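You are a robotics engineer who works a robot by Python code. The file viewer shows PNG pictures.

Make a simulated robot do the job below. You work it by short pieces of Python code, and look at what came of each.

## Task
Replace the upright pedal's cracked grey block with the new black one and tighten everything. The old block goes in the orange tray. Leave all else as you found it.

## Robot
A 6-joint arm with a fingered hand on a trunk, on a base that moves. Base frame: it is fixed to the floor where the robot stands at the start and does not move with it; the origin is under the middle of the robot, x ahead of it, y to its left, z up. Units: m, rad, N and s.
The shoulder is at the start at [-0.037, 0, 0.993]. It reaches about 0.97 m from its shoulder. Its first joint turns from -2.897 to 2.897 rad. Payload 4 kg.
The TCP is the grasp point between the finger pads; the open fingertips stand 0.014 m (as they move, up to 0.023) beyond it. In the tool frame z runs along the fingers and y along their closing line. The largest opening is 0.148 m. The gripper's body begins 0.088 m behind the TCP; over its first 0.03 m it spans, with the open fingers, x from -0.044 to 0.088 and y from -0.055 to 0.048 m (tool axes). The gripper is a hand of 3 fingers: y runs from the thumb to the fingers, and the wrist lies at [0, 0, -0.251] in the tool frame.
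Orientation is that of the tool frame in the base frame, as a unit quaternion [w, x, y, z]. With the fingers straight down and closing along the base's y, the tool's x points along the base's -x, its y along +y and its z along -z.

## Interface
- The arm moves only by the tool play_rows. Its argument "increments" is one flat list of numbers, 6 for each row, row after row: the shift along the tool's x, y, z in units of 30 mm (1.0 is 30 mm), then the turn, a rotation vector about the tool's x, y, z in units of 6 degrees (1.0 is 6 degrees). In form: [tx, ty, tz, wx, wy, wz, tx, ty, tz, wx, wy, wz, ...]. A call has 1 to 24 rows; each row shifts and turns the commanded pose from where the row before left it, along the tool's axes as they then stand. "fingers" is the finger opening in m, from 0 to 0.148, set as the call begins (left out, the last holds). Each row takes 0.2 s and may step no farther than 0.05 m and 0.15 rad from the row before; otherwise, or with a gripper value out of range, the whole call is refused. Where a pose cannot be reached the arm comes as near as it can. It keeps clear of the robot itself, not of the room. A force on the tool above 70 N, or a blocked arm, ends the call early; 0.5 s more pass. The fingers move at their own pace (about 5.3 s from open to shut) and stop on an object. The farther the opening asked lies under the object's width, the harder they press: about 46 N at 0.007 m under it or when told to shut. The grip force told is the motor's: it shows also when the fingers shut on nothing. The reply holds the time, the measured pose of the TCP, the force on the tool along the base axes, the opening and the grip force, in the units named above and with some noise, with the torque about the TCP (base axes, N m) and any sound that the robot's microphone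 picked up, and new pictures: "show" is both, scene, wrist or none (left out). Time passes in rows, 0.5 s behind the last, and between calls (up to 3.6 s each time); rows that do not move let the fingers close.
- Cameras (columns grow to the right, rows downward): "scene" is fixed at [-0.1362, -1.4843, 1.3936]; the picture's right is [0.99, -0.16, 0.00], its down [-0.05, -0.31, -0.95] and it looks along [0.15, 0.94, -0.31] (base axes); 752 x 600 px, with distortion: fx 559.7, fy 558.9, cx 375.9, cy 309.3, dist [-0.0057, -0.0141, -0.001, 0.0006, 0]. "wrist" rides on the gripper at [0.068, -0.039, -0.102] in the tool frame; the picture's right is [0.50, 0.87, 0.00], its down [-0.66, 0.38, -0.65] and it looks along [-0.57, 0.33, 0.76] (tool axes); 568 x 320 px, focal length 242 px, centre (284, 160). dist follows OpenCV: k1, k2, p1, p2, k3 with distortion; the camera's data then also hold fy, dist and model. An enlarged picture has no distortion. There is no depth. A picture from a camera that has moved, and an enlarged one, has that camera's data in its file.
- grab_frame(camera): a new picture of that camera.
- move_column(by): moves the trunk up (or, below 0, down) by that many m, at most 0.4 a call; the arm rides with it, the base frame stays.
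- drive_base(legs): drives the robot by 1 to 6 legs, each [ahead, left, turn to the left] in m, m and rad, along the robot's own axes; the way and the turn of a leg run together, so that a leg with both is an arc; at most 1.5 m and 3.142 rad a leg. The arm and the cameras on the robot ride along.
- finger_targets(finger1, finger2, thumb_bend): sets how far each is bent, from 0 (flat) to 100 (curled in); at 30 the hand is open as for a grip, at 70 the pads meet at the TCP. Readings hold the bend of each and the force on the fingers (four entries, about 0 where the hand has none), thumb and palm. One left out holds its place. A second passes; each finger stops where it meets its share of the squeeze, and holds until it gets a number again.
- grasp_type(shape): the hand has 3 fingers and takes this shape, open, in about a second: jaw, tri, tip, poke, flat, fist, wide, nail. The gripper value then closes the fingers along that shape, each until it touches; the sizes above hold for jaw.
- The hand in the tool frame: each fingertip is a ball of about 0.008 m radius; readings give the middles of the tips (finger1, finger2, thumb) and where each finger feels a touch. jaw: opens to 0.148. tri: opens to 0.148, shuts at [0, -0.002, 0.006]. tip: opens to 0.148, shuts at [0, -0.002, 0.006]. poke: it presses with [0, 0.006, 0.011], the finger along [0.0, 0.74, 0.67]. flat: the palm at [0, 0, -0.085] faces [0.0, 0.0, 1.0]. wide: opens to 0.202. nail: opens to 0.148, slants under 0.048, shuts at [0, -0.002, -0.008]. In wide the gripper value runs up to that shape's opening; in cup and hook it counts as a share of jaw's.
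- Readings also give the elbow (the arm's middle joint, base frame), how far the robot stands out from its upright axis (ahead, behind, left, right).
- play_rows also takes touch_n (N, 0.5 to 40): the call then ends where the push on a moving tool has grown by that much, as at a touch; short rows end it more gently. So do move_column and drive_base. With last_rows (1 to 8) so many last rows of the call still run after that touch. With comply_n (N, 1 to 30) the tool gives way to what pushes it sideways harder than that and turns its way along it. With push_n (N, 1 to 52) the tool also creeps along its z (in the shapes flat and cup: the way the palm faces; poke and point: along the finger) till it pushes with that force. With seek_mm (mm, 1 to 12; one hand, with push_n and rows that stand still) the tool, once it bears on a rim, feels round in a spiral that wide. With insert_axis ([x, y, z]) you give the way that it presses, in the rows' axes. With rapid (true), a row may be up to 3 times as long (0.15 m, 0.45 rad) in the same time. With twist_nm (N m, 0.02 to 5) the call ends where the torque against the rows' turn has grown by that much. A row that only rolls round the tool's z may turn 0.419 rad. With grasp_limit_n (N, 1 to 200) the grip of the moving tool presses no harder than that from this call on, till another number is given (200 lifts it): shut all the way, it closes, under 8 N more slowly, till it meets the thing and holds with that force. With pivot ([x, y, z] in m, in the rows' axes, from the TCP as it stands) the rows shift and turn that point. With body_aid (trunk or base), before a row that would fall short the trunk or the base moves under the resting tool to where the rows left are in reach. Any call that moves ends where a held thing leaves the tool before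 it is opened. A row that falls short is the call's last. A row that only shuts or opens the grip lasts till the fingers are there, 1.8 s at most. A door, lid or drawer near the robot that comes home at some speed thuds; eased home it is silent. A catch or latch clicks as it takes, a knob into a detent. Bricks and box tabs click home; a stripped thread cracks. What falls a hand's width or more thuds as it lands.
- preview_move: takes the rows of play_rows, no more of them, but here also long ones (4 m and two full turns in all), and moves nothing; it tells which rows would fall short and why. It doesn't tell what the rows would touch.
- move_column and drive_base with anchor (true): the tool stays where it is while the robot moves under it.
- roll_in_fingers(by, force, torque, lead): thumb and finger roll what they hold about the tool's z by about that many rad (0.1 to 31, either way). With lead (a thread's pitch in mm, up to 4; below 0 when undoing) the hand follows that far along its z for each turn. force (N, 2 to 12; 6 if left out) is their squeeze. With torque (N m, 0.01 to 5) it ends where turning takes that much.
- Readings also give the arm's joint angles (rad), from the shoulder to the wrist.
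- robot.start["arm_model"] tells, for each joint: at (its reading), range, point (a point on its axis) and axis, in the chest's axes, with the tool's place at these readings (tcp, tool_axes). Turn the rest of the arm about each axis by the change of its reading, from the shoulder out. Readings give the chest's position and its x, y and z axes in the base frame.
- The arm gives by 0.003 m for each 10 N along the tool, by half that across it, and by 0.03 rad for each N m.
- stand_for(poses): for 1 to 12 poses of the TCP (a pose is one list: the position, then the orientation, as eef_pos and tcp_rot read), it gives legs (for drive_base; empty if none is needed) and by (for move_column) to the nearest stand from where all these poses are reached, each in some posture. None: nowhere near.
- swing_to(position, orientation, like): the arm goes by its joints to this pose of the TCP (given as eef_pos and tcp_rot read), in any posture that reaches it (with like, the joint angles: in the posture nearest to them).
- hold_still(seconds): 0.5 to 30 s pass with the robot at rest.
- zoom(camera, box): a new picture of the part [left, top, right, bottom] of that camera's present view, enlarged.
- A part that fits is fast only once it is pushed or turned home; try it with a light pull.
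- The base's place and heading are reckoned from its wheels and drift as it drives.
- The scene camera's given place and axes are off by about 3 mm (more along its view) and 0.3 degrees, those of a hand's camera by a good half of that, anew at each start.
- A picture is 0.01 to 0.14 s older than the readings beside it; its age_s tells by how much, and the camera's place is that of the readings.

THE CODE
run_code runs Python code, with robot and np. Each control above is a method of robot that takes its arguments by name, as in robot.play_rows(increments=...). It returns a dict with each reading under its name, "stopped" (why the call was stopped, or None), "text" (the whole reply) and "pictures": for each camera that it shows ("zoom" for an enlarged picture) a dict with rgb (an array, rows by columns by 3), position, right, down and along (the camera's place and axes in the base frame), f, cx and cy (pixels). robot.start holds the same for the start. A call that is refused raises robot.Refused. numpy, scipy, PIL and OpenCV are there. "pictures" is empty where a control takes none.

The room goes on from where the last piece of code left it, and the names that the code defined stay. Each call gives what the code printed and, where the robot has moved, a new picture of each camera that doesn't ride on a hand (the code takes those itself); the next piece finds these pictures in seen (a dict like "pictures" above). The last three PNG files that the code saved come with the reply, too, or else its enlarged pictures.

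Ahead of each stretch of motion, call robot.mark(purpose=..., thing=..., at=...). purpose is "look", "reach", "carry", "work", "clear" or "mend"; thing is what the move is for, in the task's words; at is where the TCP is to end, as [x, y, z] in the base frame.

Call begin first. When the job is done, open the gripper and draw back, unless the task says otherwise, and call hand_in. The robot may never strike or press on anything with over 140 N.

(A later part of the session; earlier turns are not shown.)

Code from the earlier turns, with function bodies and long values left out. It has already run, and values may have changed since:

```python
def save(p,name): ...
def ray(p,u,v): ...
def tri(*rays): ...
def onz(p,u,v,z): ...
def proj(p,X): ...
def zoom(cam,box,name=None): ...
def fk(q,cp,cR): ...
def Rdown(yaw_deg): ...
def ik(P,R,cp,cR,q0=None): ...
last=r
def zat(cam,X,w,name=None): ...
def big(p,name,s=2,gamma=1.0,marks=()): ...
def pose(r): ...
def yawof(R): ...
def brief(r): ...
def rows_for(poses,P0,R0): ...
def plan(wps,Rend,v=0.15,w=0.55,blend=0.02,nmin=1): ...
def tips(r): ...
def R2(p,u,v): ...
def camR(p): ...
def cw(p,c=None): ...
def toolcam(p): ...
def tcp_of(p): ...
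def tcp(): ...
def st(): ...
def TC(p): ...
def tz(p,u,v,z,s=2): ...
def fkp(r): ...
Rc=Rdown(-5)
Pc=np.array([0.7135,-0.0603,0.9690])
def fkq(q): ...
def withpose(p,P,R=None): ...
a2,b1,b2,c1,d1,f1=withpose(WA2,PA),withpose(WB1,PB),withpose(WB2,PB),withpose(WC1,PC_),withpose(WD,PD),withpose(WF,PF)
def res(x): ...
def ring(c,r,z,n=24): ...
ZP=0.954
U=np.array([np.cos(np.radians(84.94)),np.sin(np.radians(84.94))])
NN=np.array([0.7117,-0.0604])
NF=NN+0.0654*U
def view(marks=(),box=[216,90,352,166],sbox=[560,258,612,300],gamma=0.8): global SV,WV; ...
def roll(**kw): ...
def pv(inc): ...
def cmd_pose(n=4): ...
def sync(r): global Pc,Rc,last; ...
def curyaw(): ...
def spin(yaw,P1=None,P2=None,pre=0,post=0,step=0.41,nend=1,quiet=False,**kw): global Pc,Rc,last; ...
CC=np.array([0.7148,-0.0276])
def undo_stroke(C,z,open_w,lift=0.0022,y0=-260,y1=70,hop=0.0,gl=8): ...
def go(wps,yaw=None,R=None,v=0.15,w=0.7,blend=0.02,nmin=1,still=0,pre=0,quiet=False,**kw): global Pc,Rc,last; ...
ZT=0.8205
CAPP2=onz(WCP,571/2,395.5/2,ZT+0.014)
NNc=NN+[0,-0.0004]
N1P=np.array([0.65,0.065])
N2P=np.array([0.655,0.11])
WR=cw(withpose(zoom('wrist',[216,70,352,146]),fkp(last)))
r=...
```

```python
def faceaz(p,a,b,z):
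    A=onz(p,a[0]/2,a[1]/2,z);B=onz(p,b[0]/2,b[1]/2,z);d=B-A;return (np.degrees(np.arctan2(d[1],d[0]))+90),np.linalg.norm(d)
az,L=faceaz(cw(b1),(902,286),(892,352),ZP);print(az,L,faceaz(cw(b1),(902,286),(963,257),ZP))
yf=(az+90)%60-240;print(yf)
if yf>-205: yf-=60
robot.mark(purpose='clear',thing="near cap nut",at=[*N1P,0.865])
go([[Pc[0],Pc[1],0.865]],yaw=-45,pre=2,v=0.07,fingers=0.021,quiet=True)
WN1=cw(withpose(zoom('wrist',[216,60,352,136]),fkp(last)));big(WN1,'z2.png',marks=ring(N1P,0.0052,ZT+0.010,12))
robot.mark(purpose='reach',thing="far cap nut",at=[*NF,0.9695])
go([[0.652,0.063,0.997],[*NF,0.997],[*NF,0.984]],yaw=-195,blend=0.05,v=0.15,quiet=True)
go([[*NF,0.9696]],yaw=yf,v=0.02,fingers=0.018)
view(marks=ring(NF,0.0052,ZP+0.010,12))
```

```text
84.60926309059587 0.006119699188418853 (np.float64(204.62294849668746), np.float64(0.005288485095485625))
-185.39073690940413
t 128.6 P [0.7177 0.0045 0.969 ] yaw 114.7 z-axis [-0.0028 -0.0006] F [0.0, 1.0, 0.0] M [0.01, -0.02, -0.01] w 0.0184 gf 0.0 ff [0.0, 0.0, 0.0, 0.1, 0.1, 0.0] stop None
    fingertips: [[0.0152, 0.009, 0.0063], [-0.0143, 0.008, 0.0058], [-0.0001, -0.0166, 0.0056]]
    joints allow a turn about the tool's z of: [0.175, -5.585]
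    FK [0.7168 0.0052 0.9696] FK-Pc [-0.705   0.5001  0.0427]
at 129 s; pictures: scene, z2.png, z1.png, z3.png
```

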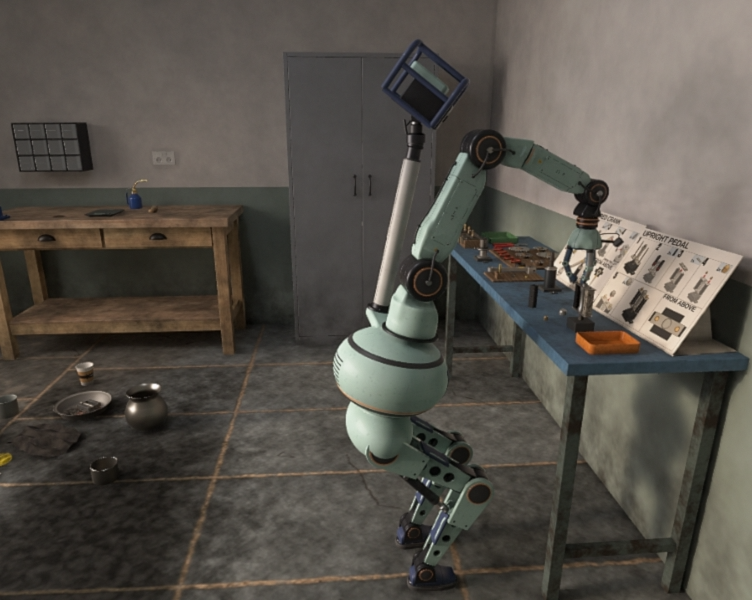

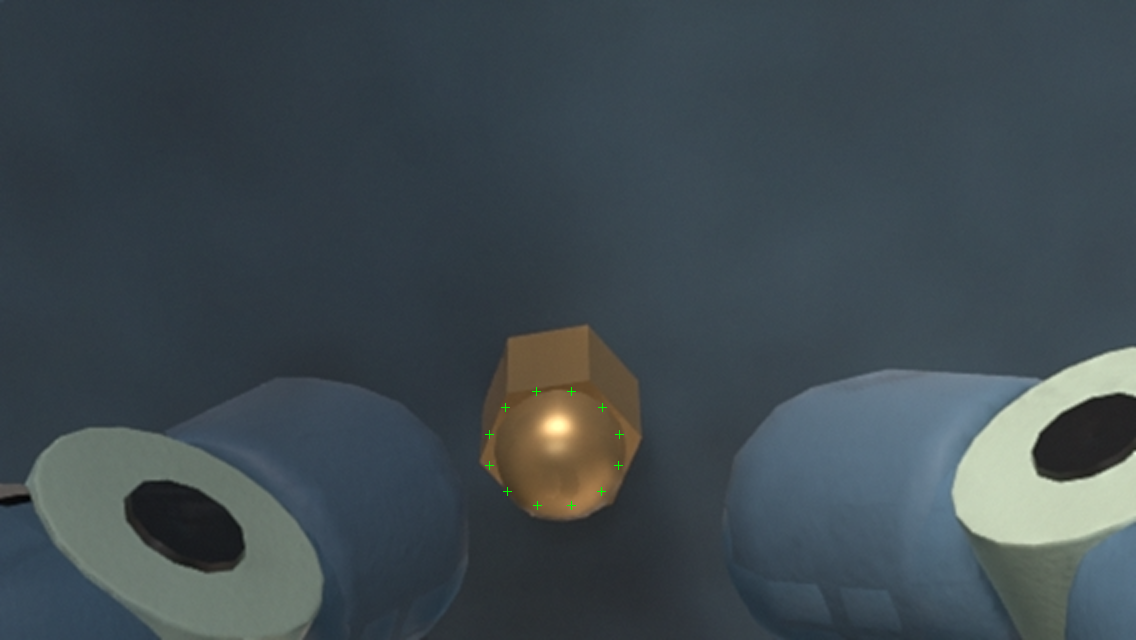

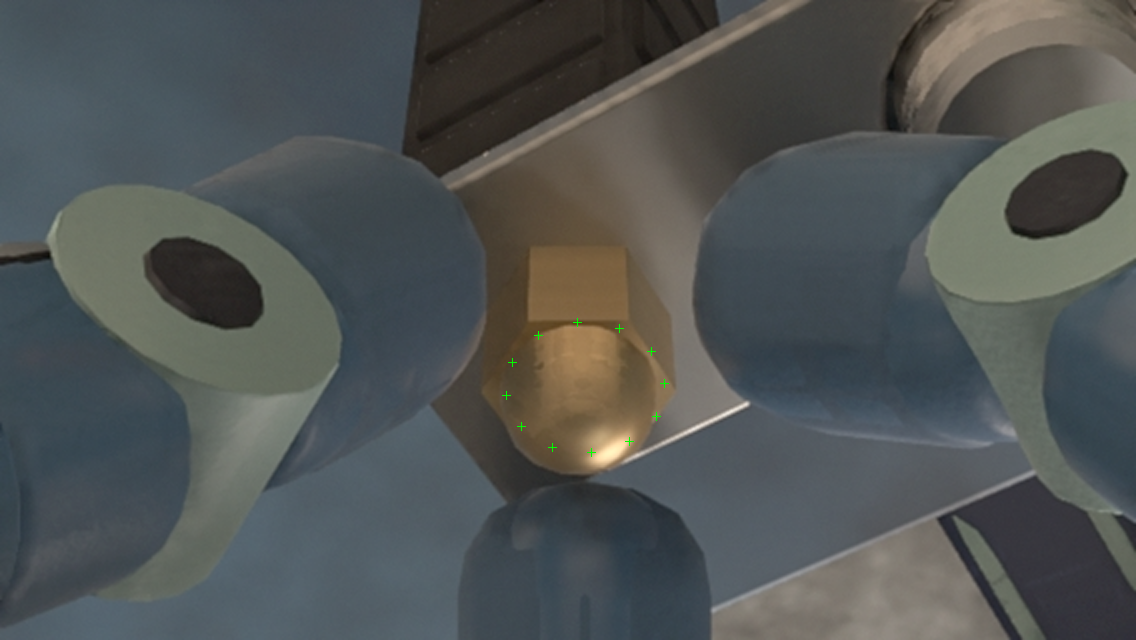

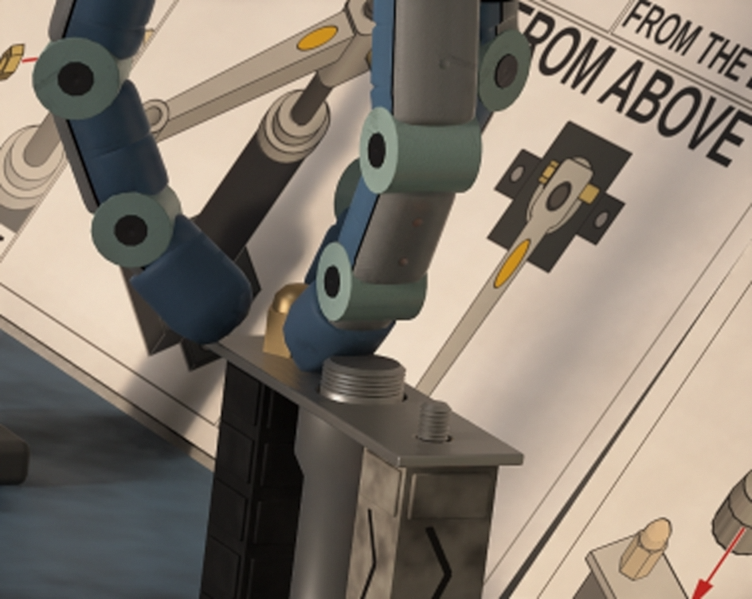

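```python
N1=onz(WN1,561/2,454/2,ZT+0.010)[:2];N1az=faceaz(WN1,(509,338),(588,324),ZT)[0];print(N1,N1az)
print(onz(WV,579/2,397/2,ZP+0.010),NF)
NF=(NF+onz(WV,579/2,397/2,ZP+0.010)[:2])/2
NFc=NF+[0.0003,-0.0003]
robot.mark(purpose='work',thing="far cap nut",at=[*NF,0.974])
spin(70,P1=[*NFc,0.9696],P2=[*NFc,0.9704],pre=2,post=0,fingers=0.0,grasp_limit_n=11)
view(marks=ring(NF,0.0052,ZP+0.011,12))
```

```text
[0.6505 0.0654] 175.82917544997156
[0.7172 0.0054 0.964 ] [0.7175 0.0047]
t 133.2 P [0.7182 0.0048 0.9706] yaw 70.0 z-axis [-0.0007  0.0044] F [0.7, 1.3, 2.6] M [0.01, 0.01, -0.04] w 0.0096 gf 10.7 ff [9.2, 10.5, 0.0, 0.0, 8.8, 0.0] stop None
    fingertips: [[0.0085, 0.0056, 0.0049], [-0.0084, 0.0052, 0.0058], [0.0003, -0.0103, 0.0047]]
    touch: [[0.003, 0.003, 0.0059], [-0.0039, 0.0031, 0.0075], [-0.0009, -0.0046, 0.0056]]
    joints allow a turn about the tool's z of: [5.76, -0.175]
    FK [0.7177 0.006  0.9714] FK-Pc [0.0452 1.2478 0.9917] yaw 70.0
at 133 s; pictures: scene, z1.png, z3.png
```

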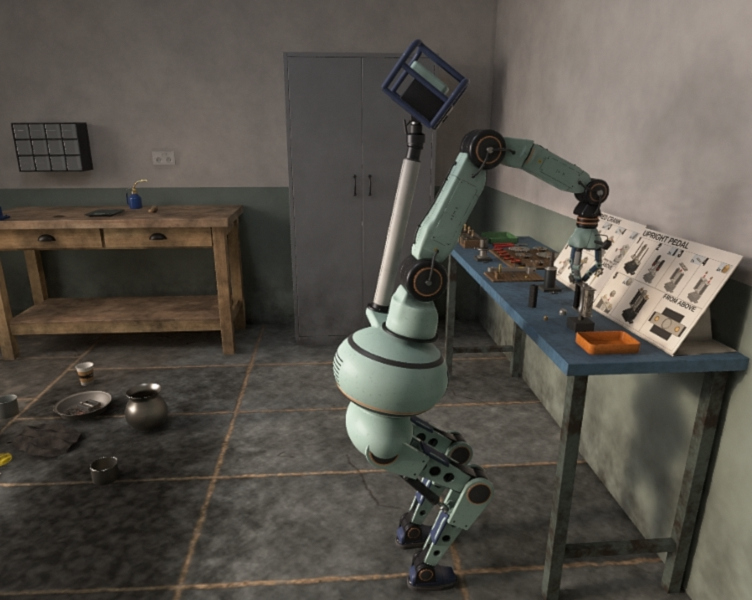

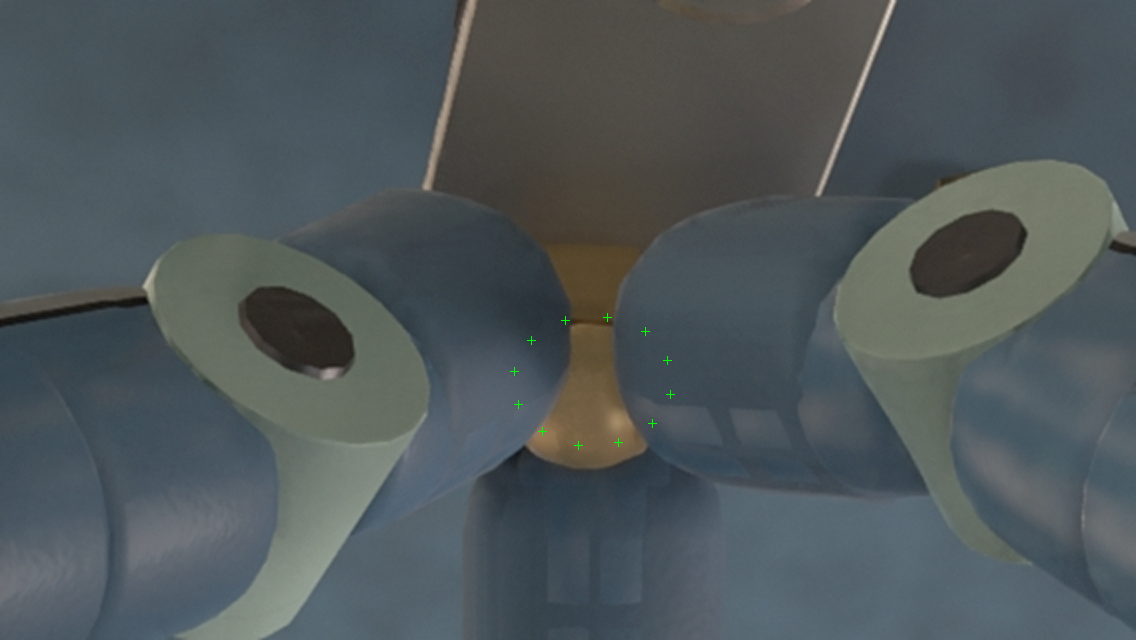

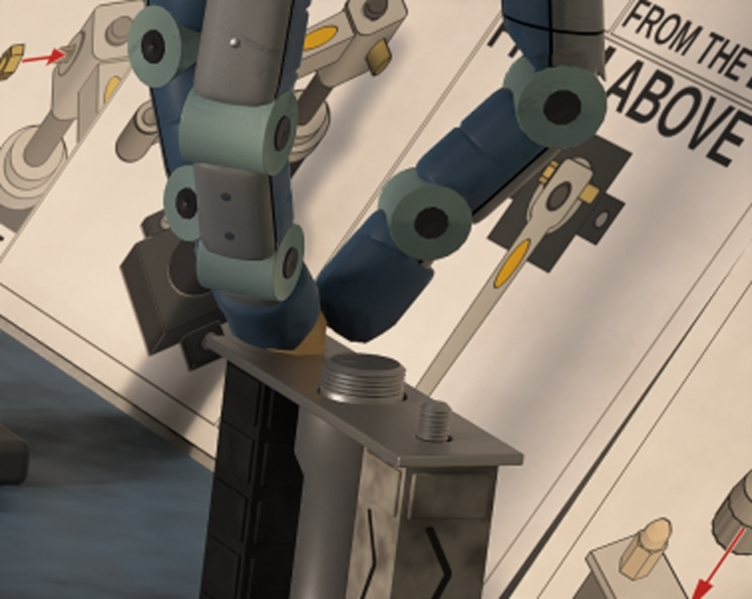

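```python
for z,l in [(0.9695,0.0009),(0.9698,0.0009),(0.9707,0.0009),(0.972,0.0028)]:
    r=undo_stroke(NFc,z,0.0175,hop=0.0015,lift=l,y0=-230,y1=70,gl=7)
    if r['stopped']: break
view(marks=ring(NF,0.0052,ZP+0.0165,12))
```

```text
t 142.4 P [0.7193 0.0041 0.9704] yaw 70.0 z-axis [ 0.0028 -0.0005] F [4.4, -1.4, 2.3] M [0.03, -0.05, -0.01] w 0.0081 gf 6.9 ff [5.9, 5.6, 0.1, 0.1, 5.8, 0.0] stop None
    mean force: [3.32, 0.09, 2.26]
    fingertips: [[0.0096, 0.0058, 0.0054], [-0.0099, -0.004, 0.0034], [-0.0003, -0.0105, 0.0043]]
    touch: [[0.0046, 0.0028, 0.0051], [-0.0045, -0.0008, 0.0045], [-0.0004, -0.0032, 0.0051]]
    joints allow a turn about the tool's z of: [5.76, -0.175]
    FK [0.7192 0.0042 0.9692] FK-Pc [ 1.6324 -0.5642 -1.1807] yaw 70.0
t 151.9 P [0.7179 0.004  0.9692] yaw 70.5 z-axis [-0.0039  0.0021] F [0.2, 3.4, 0.6] M [0.0, 0.0, -0.04] w 0.0087 gf 6.9 ff [5.1, 7.8, 0.0, 0.1, 5.8, 0.0] stop None
    mean force: [0.93, 2.66, 0.69]
    fingertips: [[0.0098, 0.005, 0.0051], [-0.0094, 0.0047, 0.0059], [-0.0004, -0.0113, 0.0043]]
    touch: [[0.0046, 0.0023, 0.0046], [-0.0052, 0.0033, 0.0062], [0.0001, -0.0056, 0.0049]]
    joints allow a turn about the tool's z of: [5.76, -0.175]
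    FK [0.7183 0.0047 0.9695] FK-Pc [ 0.6676 -0.0787 -1.1571] yaw 70.0
t 160.8 P [0.7165 0.0057 0.9707] yaw 70.0 z-axis [0. 0.] F [-0.3, 0.7, -0.1] M [0.02, -0.02, -0.01] w 0.0065 gf 6.0 ff [6.1, 6.2, 0.0, 0.1, 5.9, 0.0] stop None
    mean force: [0.45, 0.78, -0.15]
    fingertips: [[0.0088, 0.0052, 0.0052], [-0.01, 0.0044, 0.0058], [0.0, -0.012, 0.0058]]
    touch: [[0.0039, 0.0012, 0.0062], [-0.0046, 0.0021, 0.0057], [0.0002, -0.0067, 0.0058]]
    joints allow a turn about the tool's z of: [5.76, -0.175]
    FK [0.7176 0.0048 0.9703] FK-Pc [ 0.001   0.0451 -1.268 ] yaw 70.0
t 169.8 P [0.7191 0.0035 0.9754] yaw 70.2 z-axis [-0.0012  0.0016] F [-0.2, 0.0, 0.2] M [0.02, 0.02, 0.01] w 0.0066 gf 6.9 ff [6.9, 6.3, 0.0, 0.0, 7.2, 0.0] stop None
    mean force: [-0.57, 0.79, -0.38]
    fingertips: [[0.0081, 0.0053, 0.0052], [-0.0084, 0.0053, 0.0052], [-0.0002, -0.0114, 0.0064]]
    touch: [[0.0044, 0.0018, 0.0063], [-0.0049, 0.0024, 0.0057], [0.0002, -0.0067, 0.0054]]
    joints allow a turn about the tool's z of: [5.76, -0.175]
    FK [0.7187 0.0044 0.9749] FK-Pc [ 1.04   -0.3553  0.1101] yaw 70.0
at 170 s; pictures: scene, z1.png, z3.png
```

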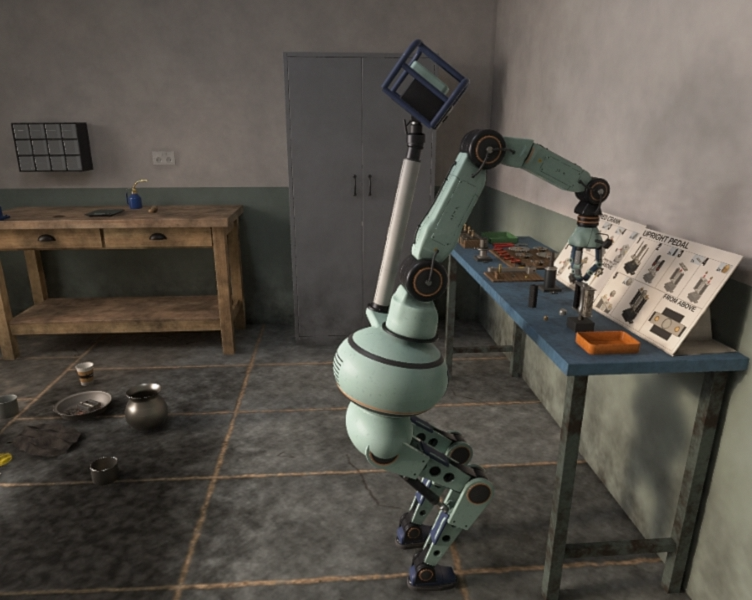

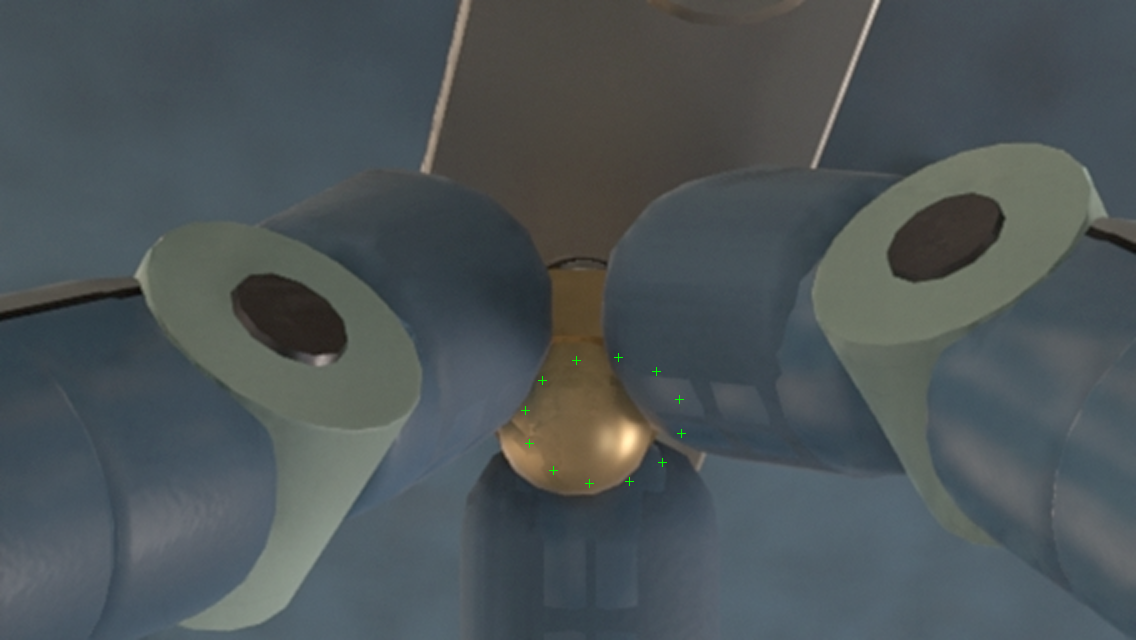

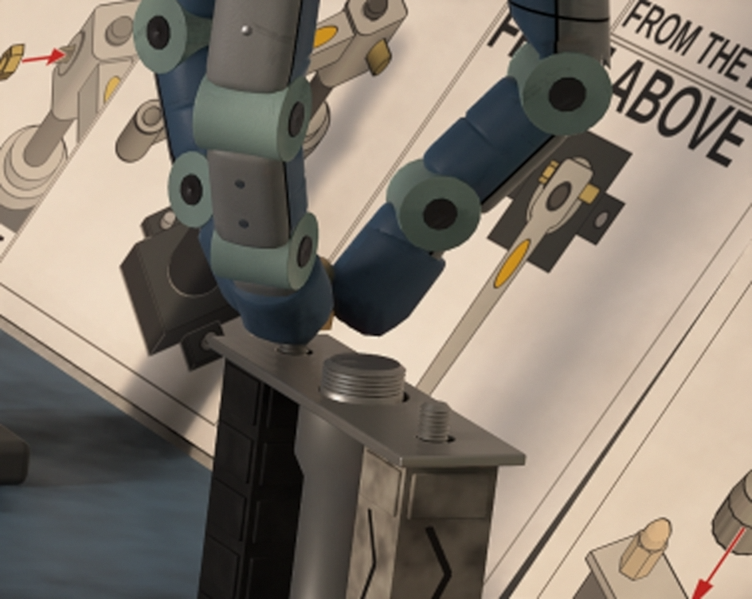

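```python
robot.mark(purpose='carry',thing="far cap nut",at=[*N2P,0.835])
r=go([[*NFc,0.992]],v=0.025,touch_n=3)
WR2=cw(withpose(zoom('wrist',[184,30,384,143]),fkp(last)));big(WR2,'z2.png',marks=ring(NF,0.0018,ZP+0.008,8)+ring(CC,0.007,ZP+0.006,12));SR2=zoom('scene',[560,258,612,300],'z4.png')
if not r['stopped']:
    r=go([[0.657,0.105,0.995],[*N2P,0.843]],yaw=-35,blend=0.06,v=0.13)
    r=go([[*N2P,0.83]],v=0.012,touch_n=1.5)
    SV=zoom('scene',[515,290,575,338],'z3.png')
```

```text
t 171.2 P [0.7172 0.0049 0.991 ] yaw 69.9 z-axis [0.0005 0.0028] F [0.3, -0.2, 0.4] M [0.02, -0.01, 0.0] w 0.0067 gf 6.7 ff [6.9, 6.0, 0.1, 0.0, 7.6, 0.0] stop None
    fingertips: [[0.0081, 0.0053, 0.0052], [-0.0108, 0.0054, 0.0051], [-0.0002, -0.0114, 0.0064]]
    touch: [[0.004, 0.0021, 0.006], [-0.0052, 0.0033, 0.006], [0.0, -0.0061, 0.0059]]
    joints allow a turn about the tool's z of: [5.76, -0.175]
    FK [0.718  0.0056 0.9903] FK-Pc [ 0.4232  0.8349 -1.6944]
t 175.2 P [0.6541 0.109  0.8429] yaw -35.2 z-axis [ 0.0013 -0.0025] F [-0.8, -0.6, 0.7] M [0.0, 0.02, 0.02] w 0.0062 gf 6.7 ff [6.7, 5.7, 0.0, 0.0, 7.4, 0.0] stop None
    fingertips: [[0.0081, 0.0053, 0.0052], [-0.0104, 0.0052, 0.006], [-0.0002, -0.0114, 0.0064]]
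    touch: [[0.004, 0.0024, 0.0059], [-0.0047, 0.0032, 0.006], [0.0, -0.0061, 0.0061]]
    joints allow a turn about the tool's z of: [3.665, -2.269]
    FK [0.6545 0.1102 0.8423] FK-Pc [-0.4939  0.1969 -0.7288]
t 177.0 P [0.6553 0.109  0.835 ] yaw -35.2 z-axis [ 0.0013 -0.0025] F [0.5, -0.1, 1.7] M [0.01, -0.01, 0.01] w 0.0061 gf 6.6 ff [6.8, 5.7, 0.1, 0.0, 8.3, 0.0] stop stopped in row 6: the force on the tool changed by as much as was asked; the commanded pose now lies on the row's line, as far along as the tool got
    fingertips: [[0.0081, 0.0053, 0.0052], [-0.0104, 0.0052, 0.006], [-0.0002, -0.0114, 0.0064]]
    touch: [[0.0038, 0.0017, 0.0062], [-0.0053, 0.003, 0.006], [0.0005, -0.0071, 0.0068]]
    joints allow a turn about the tool's z of: [3.665, -2.269]
    stopped in row 6: the force on the tool changed by as much as was asked; the commanded pose now lies on the row's line, as far along as the tool got
    FK [0.655  0.1098 0.8345] FK-Pc [ 0.1458 -0.1702 -0.1506]
at 177 s; pictures: scene, z2.png, z4.png, z3.png
```

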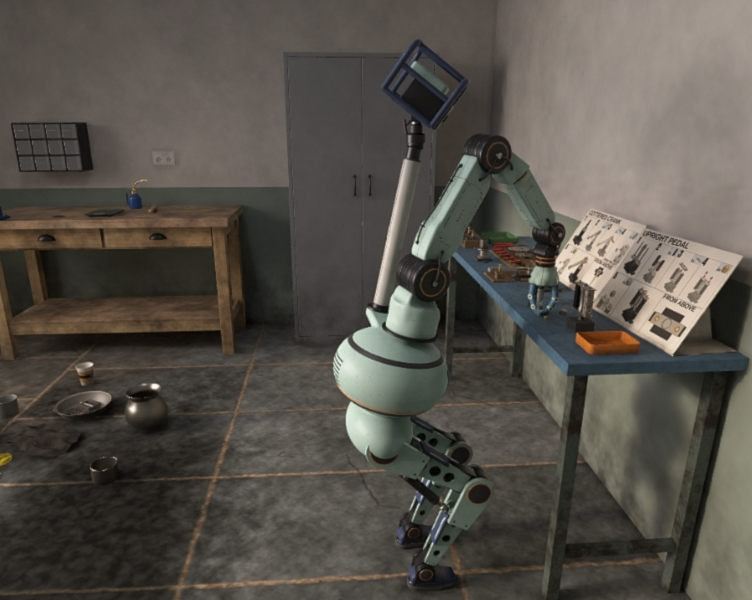

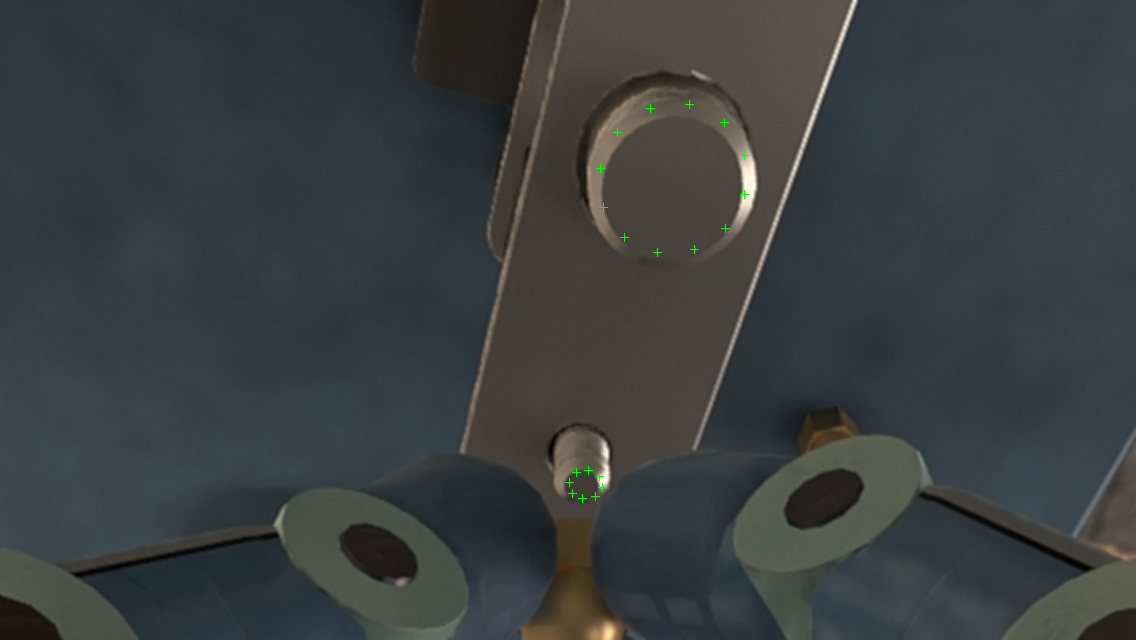

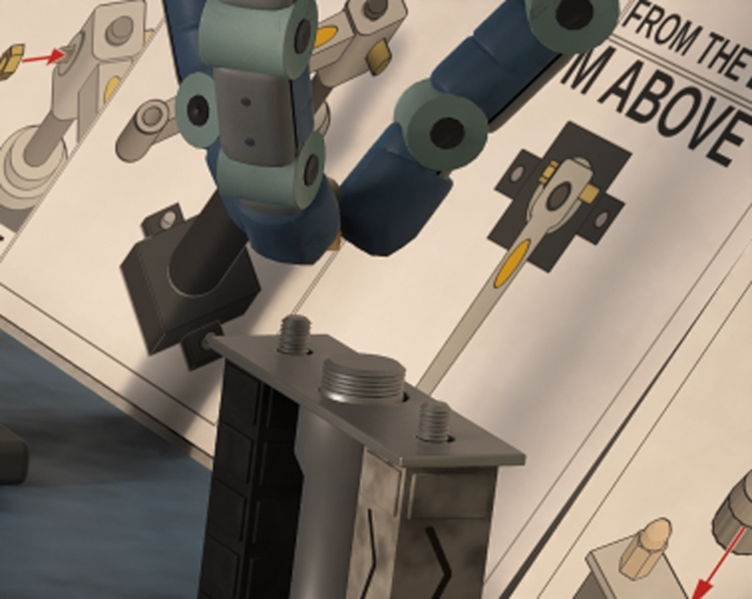

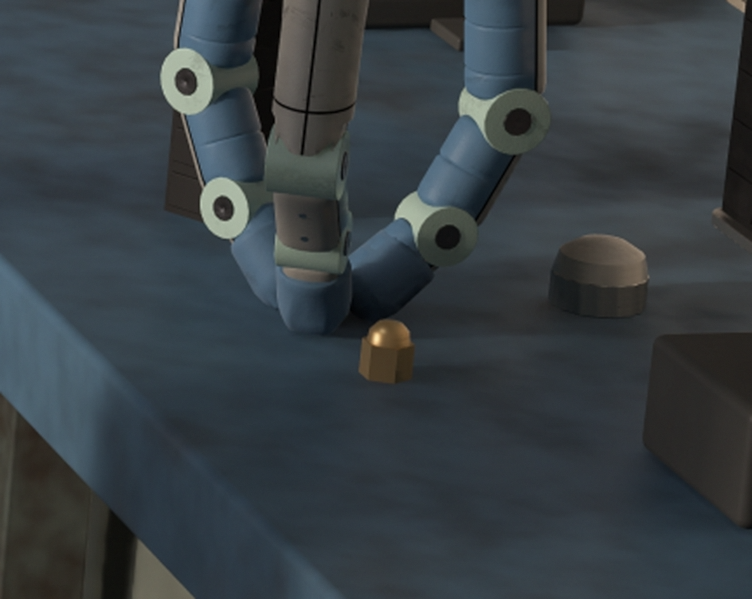

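```python
robot.mark(purpose='clear',thing="far cap nut",at=[*N2P,0.865])
go([[Pc[0],Pc[1],0.865]],yaw=-42,pre=2,v=0.07,fingers=0.021,quiet=True)
WN2=cw(withpose(zoom('wrist',[216,60,352,136]),fkp(last)));big(WN2,'z2.png',marks=ring(N2P,0.0052,ZT+0.010,12))
V=np.array([U[1],-U[0]]);CC=np.array([0.7146,-0.0274])
G=CC+0.0058*V
robot.mark(purpose='reach',thing="end plate",at=[*G,0.9588])
go([[0.657,0.108,0.995],[*G,0.995],[*G,0.9588]],yaw=-95.06,blend=0.045,v=0.12,fingers=0.068)
view(box=[150,40,418,220],marks=ring(NF,0.0018,ZP+0.008,8)+ring(NN,0.0018,ZP+0.008,8)+ring(CC,0.0066,ZP+0.007,12))
```

```text
t 182.6 P [ 0.7215 -0.0274  0.9581] yaw -94.9 z-axis [0.0015 0.0014] F [-0.1, 0.1, -0.3] M [0.0, 0.02, 0.0] w 0.0672 gf 0.0 ff [0.1, 0.1, 0.0, 0.0, 0.0, 0.0] stop None
    fingertips: [[0.0363, 0.0209, 0.0067], [-0.0361, 0.0212, 0.0058], [0.0005, -0.0415, 0.0064]]
    joints allow a turn about the tool's z of: [2.967, -2.967]
    FK [ 0.7217 -0.0272  0.957 ] FK-Pc [ 1.355   0.7525 -1.8069]
at 183 s; pictures: scene, z2.png, z1.png, z3.png
```

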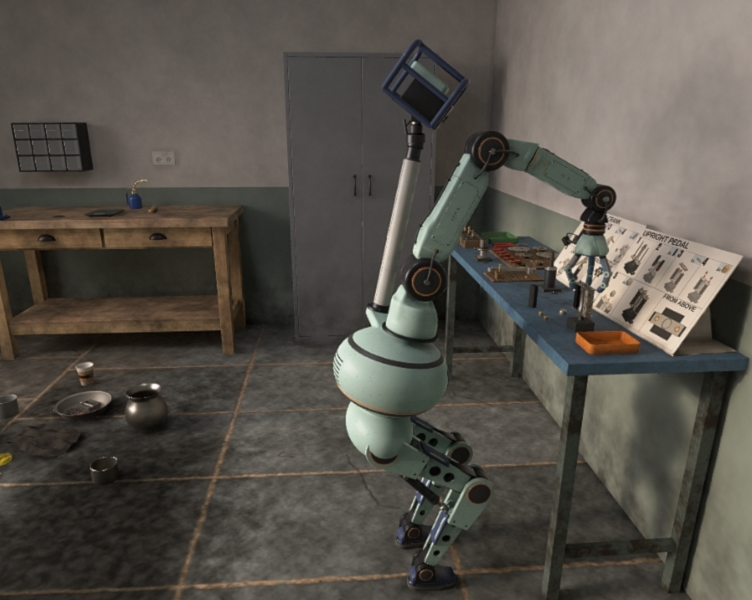

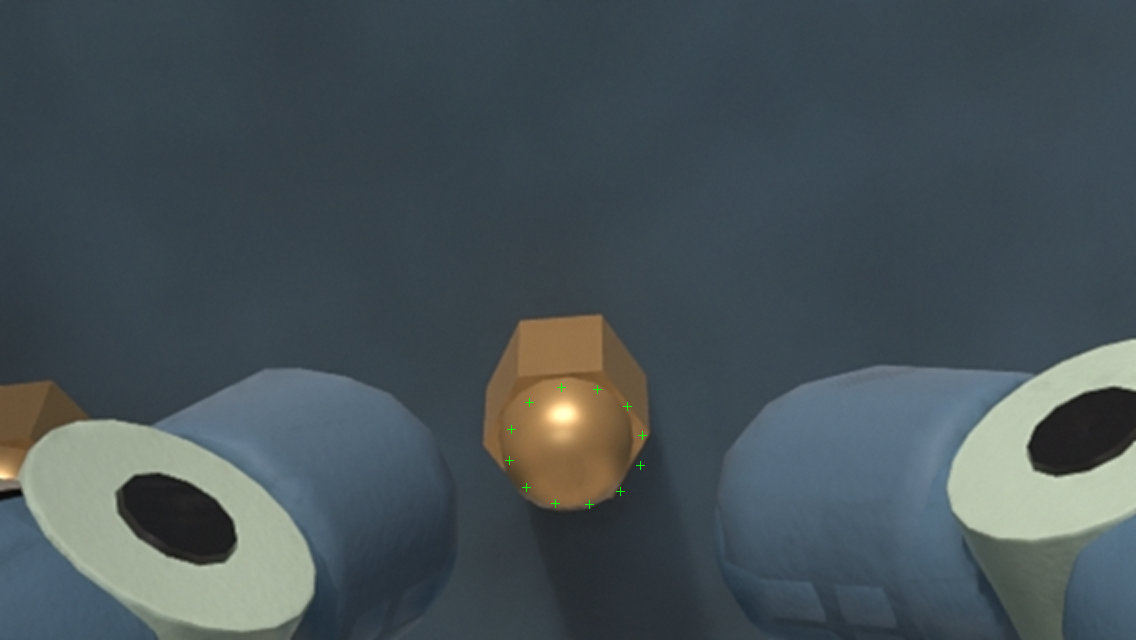

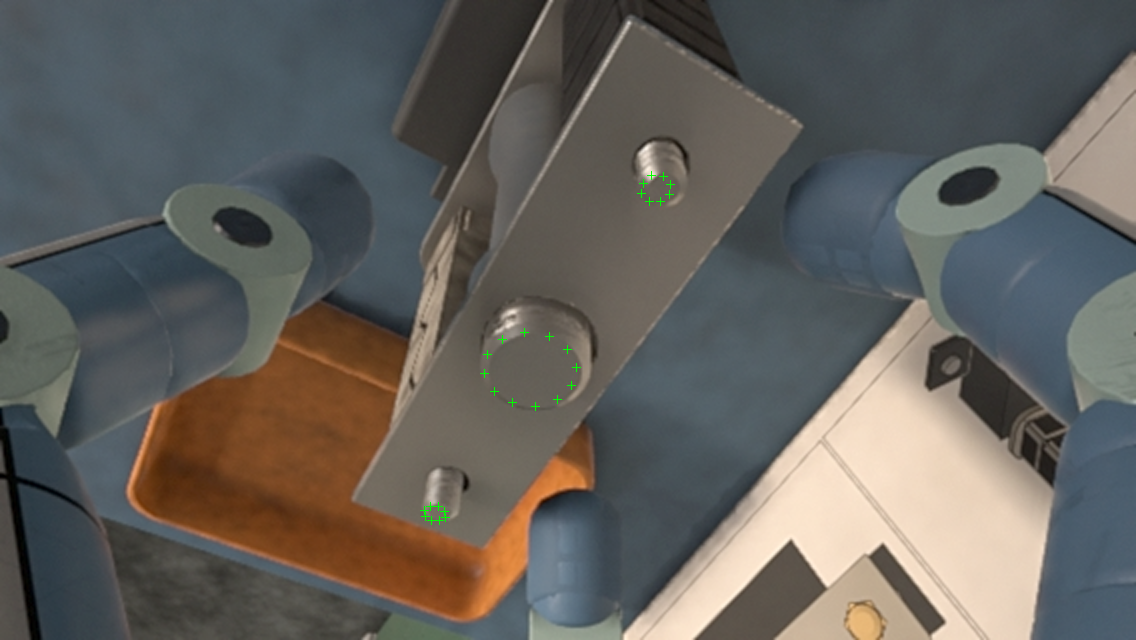

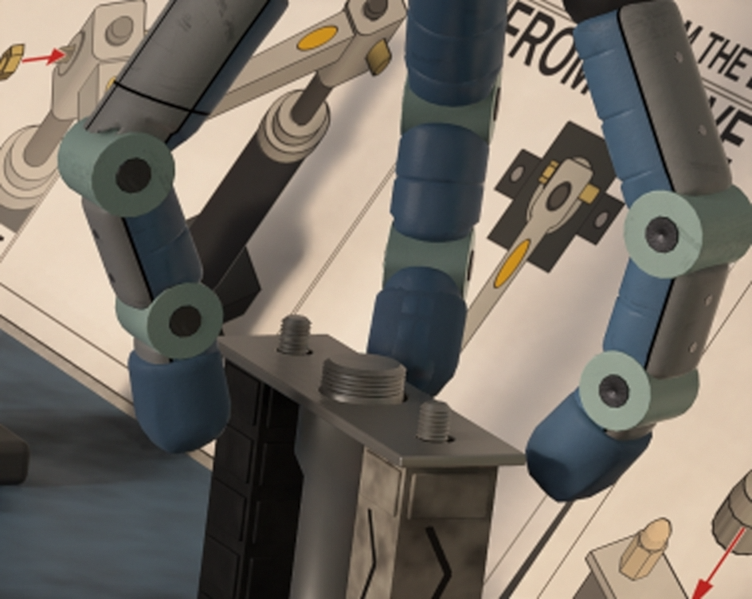

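```python
N2=onz(WN2,566/2,443/2,ZT+0.010)[:2];N2az=faceaz(WN2,(520,320),(602,314),ZT)[0];print(N2,N2az)
r=go([Pc+[-0.0008,0,0.001]],fingers=0.0,grasp_limit_n=4,still=5)
view(box=[150,40,418,220])
```

```text
[0.6545 0.1094] 172.42441087309345
t 184.3 P [ 0.7199 -0.027   0.9593] yaw -94.9 z-axis [0.0015 0.0014] F [1.0, 0.5, 0.0] M [0.01, -0.02, -0.06] w 0.0349 gf 2.8 ff [1.8, 0.5, 0.1, 0.0, 0.9, 0.0] stop None
    mean force: [0.38, -0.02, 0.02]
    fingertips: [[0.0205, 0.013, 0.0058], [-0.0243, 0.0139, 0.0067], [-0.0001, -0.0258, 0.0061]]
    touch: [[0.0213, 0.0074, 0.0066], [-0.0244, 0.0064, 0.0071], [0.0001, -0.0187, 0.0058]]
    joints allow a turn about the tool's z of: [2.967, -2.967]
    FK [ 0.721  -0.0269  0.9587] FK-Pc [ 1.3945  1.0047 -1.1314]
at 184 s; pictures: scene, z1.png, z3.png
```

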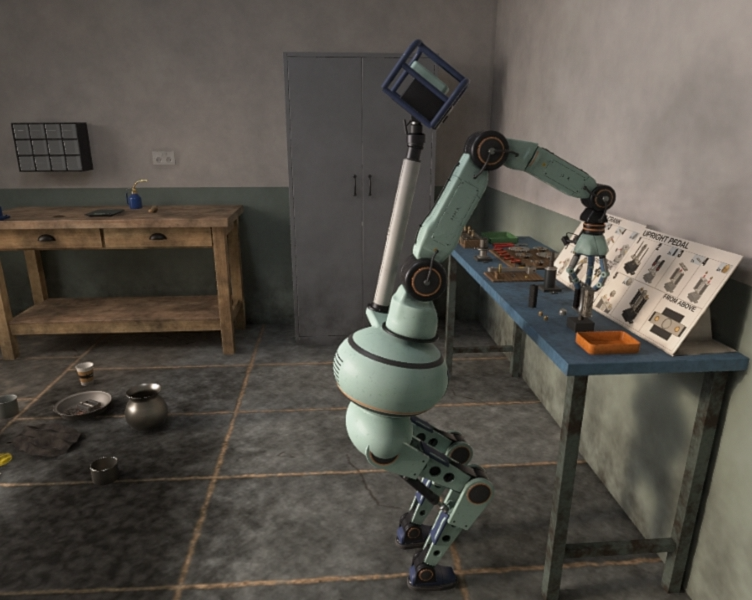

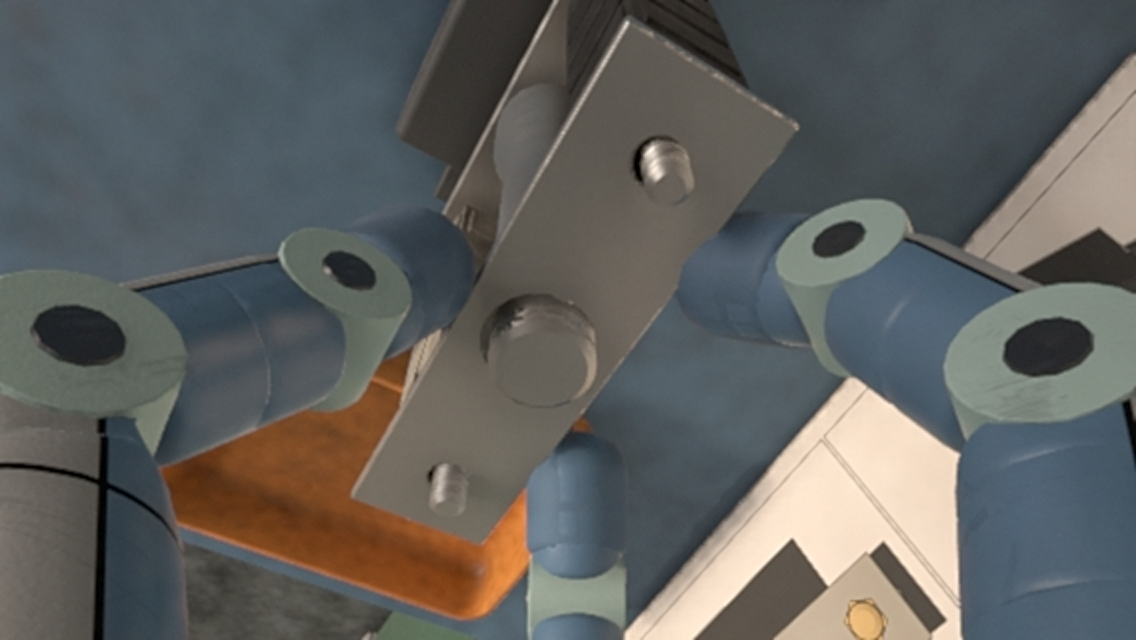

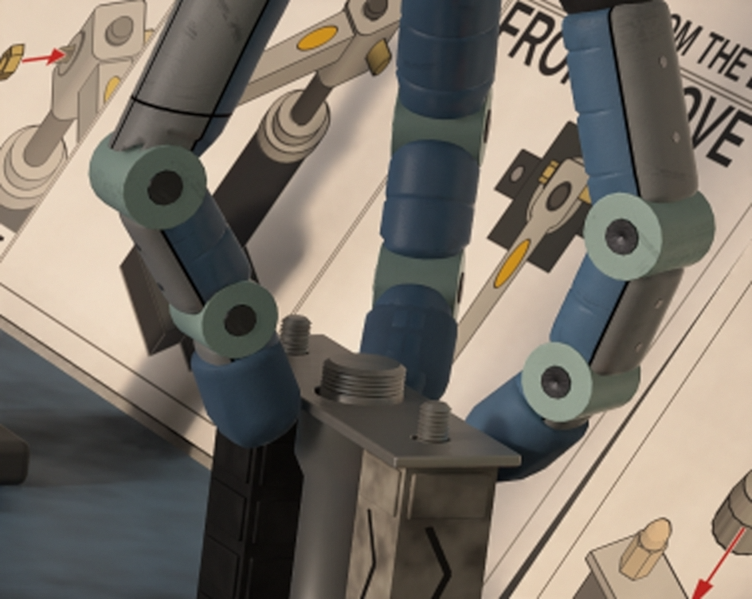

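```python
robot.mark(purpose='carry',thing="end plate",at=[*(CAPP2[:2]+0.006*V),0.842])
r=go([Pc+[0,0,0.02]],fingers=0.0,grasp_limit_n=6,pre=2,v=0.018)
view(box=[150,40,418,220])
```

```text
t 186.6 P [ 0.72   -0.0279  0.9794] yaw -94.9 z-axis [0.0015 0.0014] F [0.1, -0.4, 0.8] M [-0.01, -0.01, 0.03] w 0.0324 gf 6.0 ff [3.8, 3.6, 0.0, 0.0, 7.4, 0.0] stop None
    fingertips: [[0.0159, 0.0125, 0.0044], [-0.0174, 0.0129, 0.005], [-0.0006, -0.0254, 0.0068]]
    touch: [[0.0161, 0.007, 0.0054], [-0.017, 0.0069, 0.0047], [-0.0004, -0.019, 0.0051]]
    joints allow a turn about the tool's z of: [2.967, -2.967]
    FK [ 0.7205 -0.0276  0.9797] FK-Pc [ 0.9023  0.2981 -0.093 ]
at 187 s; pictures: scene, z1.png, z3.png
```

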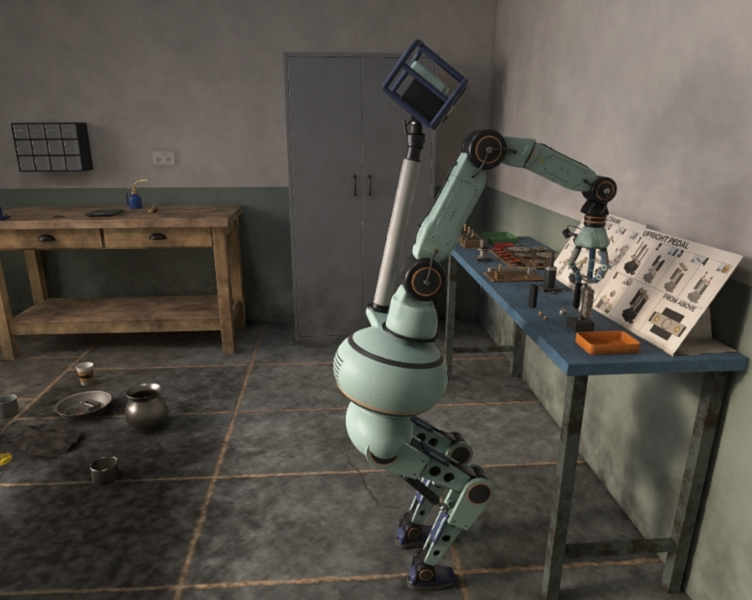

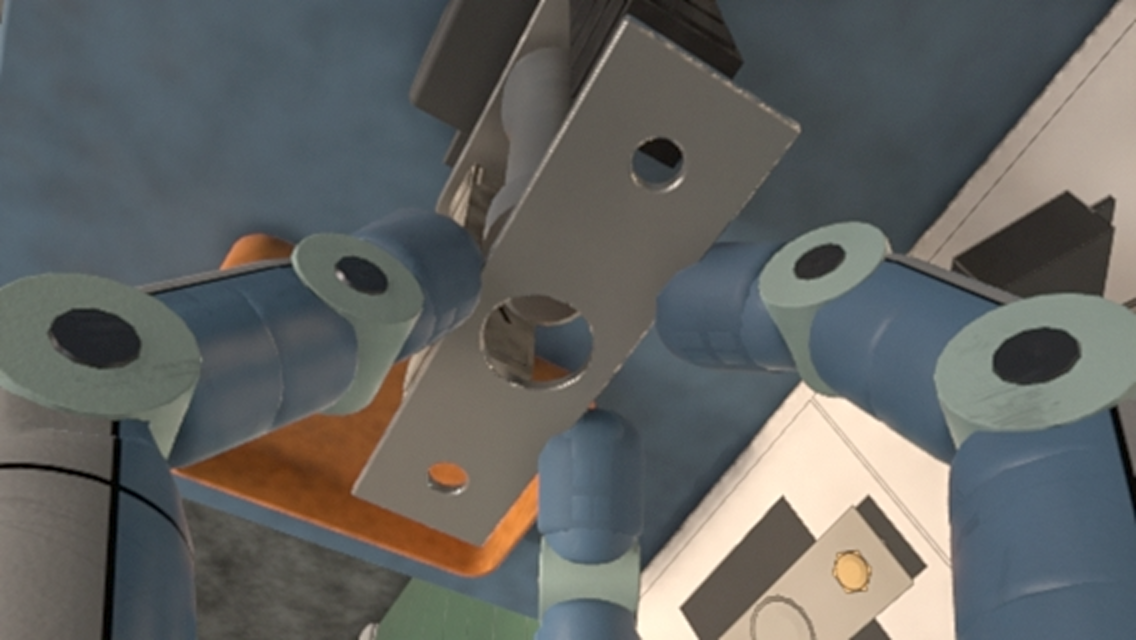

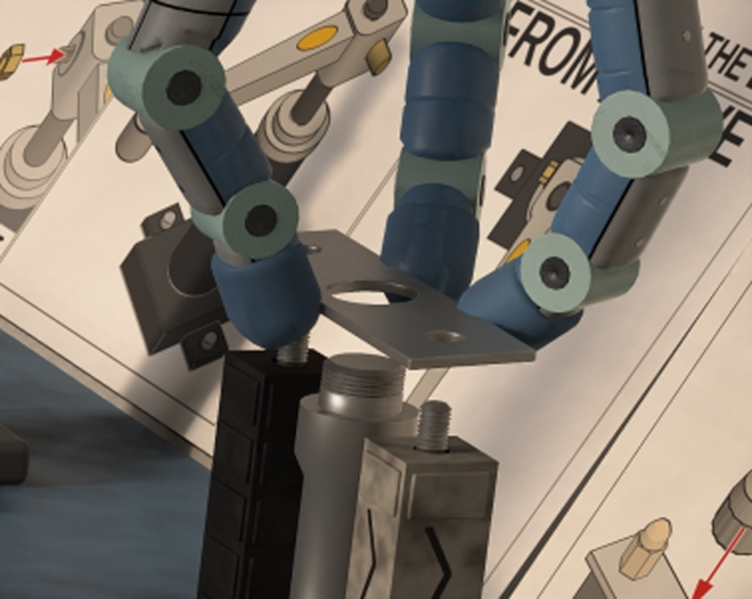

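```python
def tzp(p,u,v,z): return onz(cw(toolcam(p)),u/2,v/2,z)
h=tzp(WV,537,341,0.0047);print(h,tzp(WV,658,165,0.0047),tzp(WV,447,478,0.0047))
CAPP=np.array([0.7292,0.1090])
T=CAPP-(Rc@h)[:2];print(T)
r=go([[Pc[0],Pc[1]+0.02,0.99],[*T,0.985],[*T,0.852]],blend=0.03,v=0.11)
view(box=[150,40,418,220],sbox=[535,285,595,333],marks=ring(CAPP,0.0105,ZT+0.014))
```

```text
[-0.0014 -0.0059  0.0047] [ 0.0312 -0.0056  0.0047] [-0.0348 -0.0056  0.0047]
[0.7352 0.1098]
t 190.1 P [0.7342 0.109  0.8528] yaw -94.9 z-axis [-0.0014  0.0015] F [0.3, 0.4, -0.6] M [0.06, -0.01, 0.01] w 0.032 gf 6.0 ff [3.8, 3.4, 0.1, 0.0, 7.2, 0.0] stop None
    fingertips: [[0.0159, 0.0125, 0.0044], [-0.0174, 0.0129, 0.005], [-0.0006, -0.0254, 0.0068]]
    touch: [[0.016, 0.0066, 0.0041], [-0.0171, 0.007, 0.0059], [0.0002, -0.0189, 0.0065]]
    joints allow a turn about the tool's z of: [2.618, -3.316]
    FK [0.7349 0.1085 0.8523] FK-Pc [-0.3145 -1.3024  0.295 ]
at 190 s; pictures: scene, z1.png, z3.png
```

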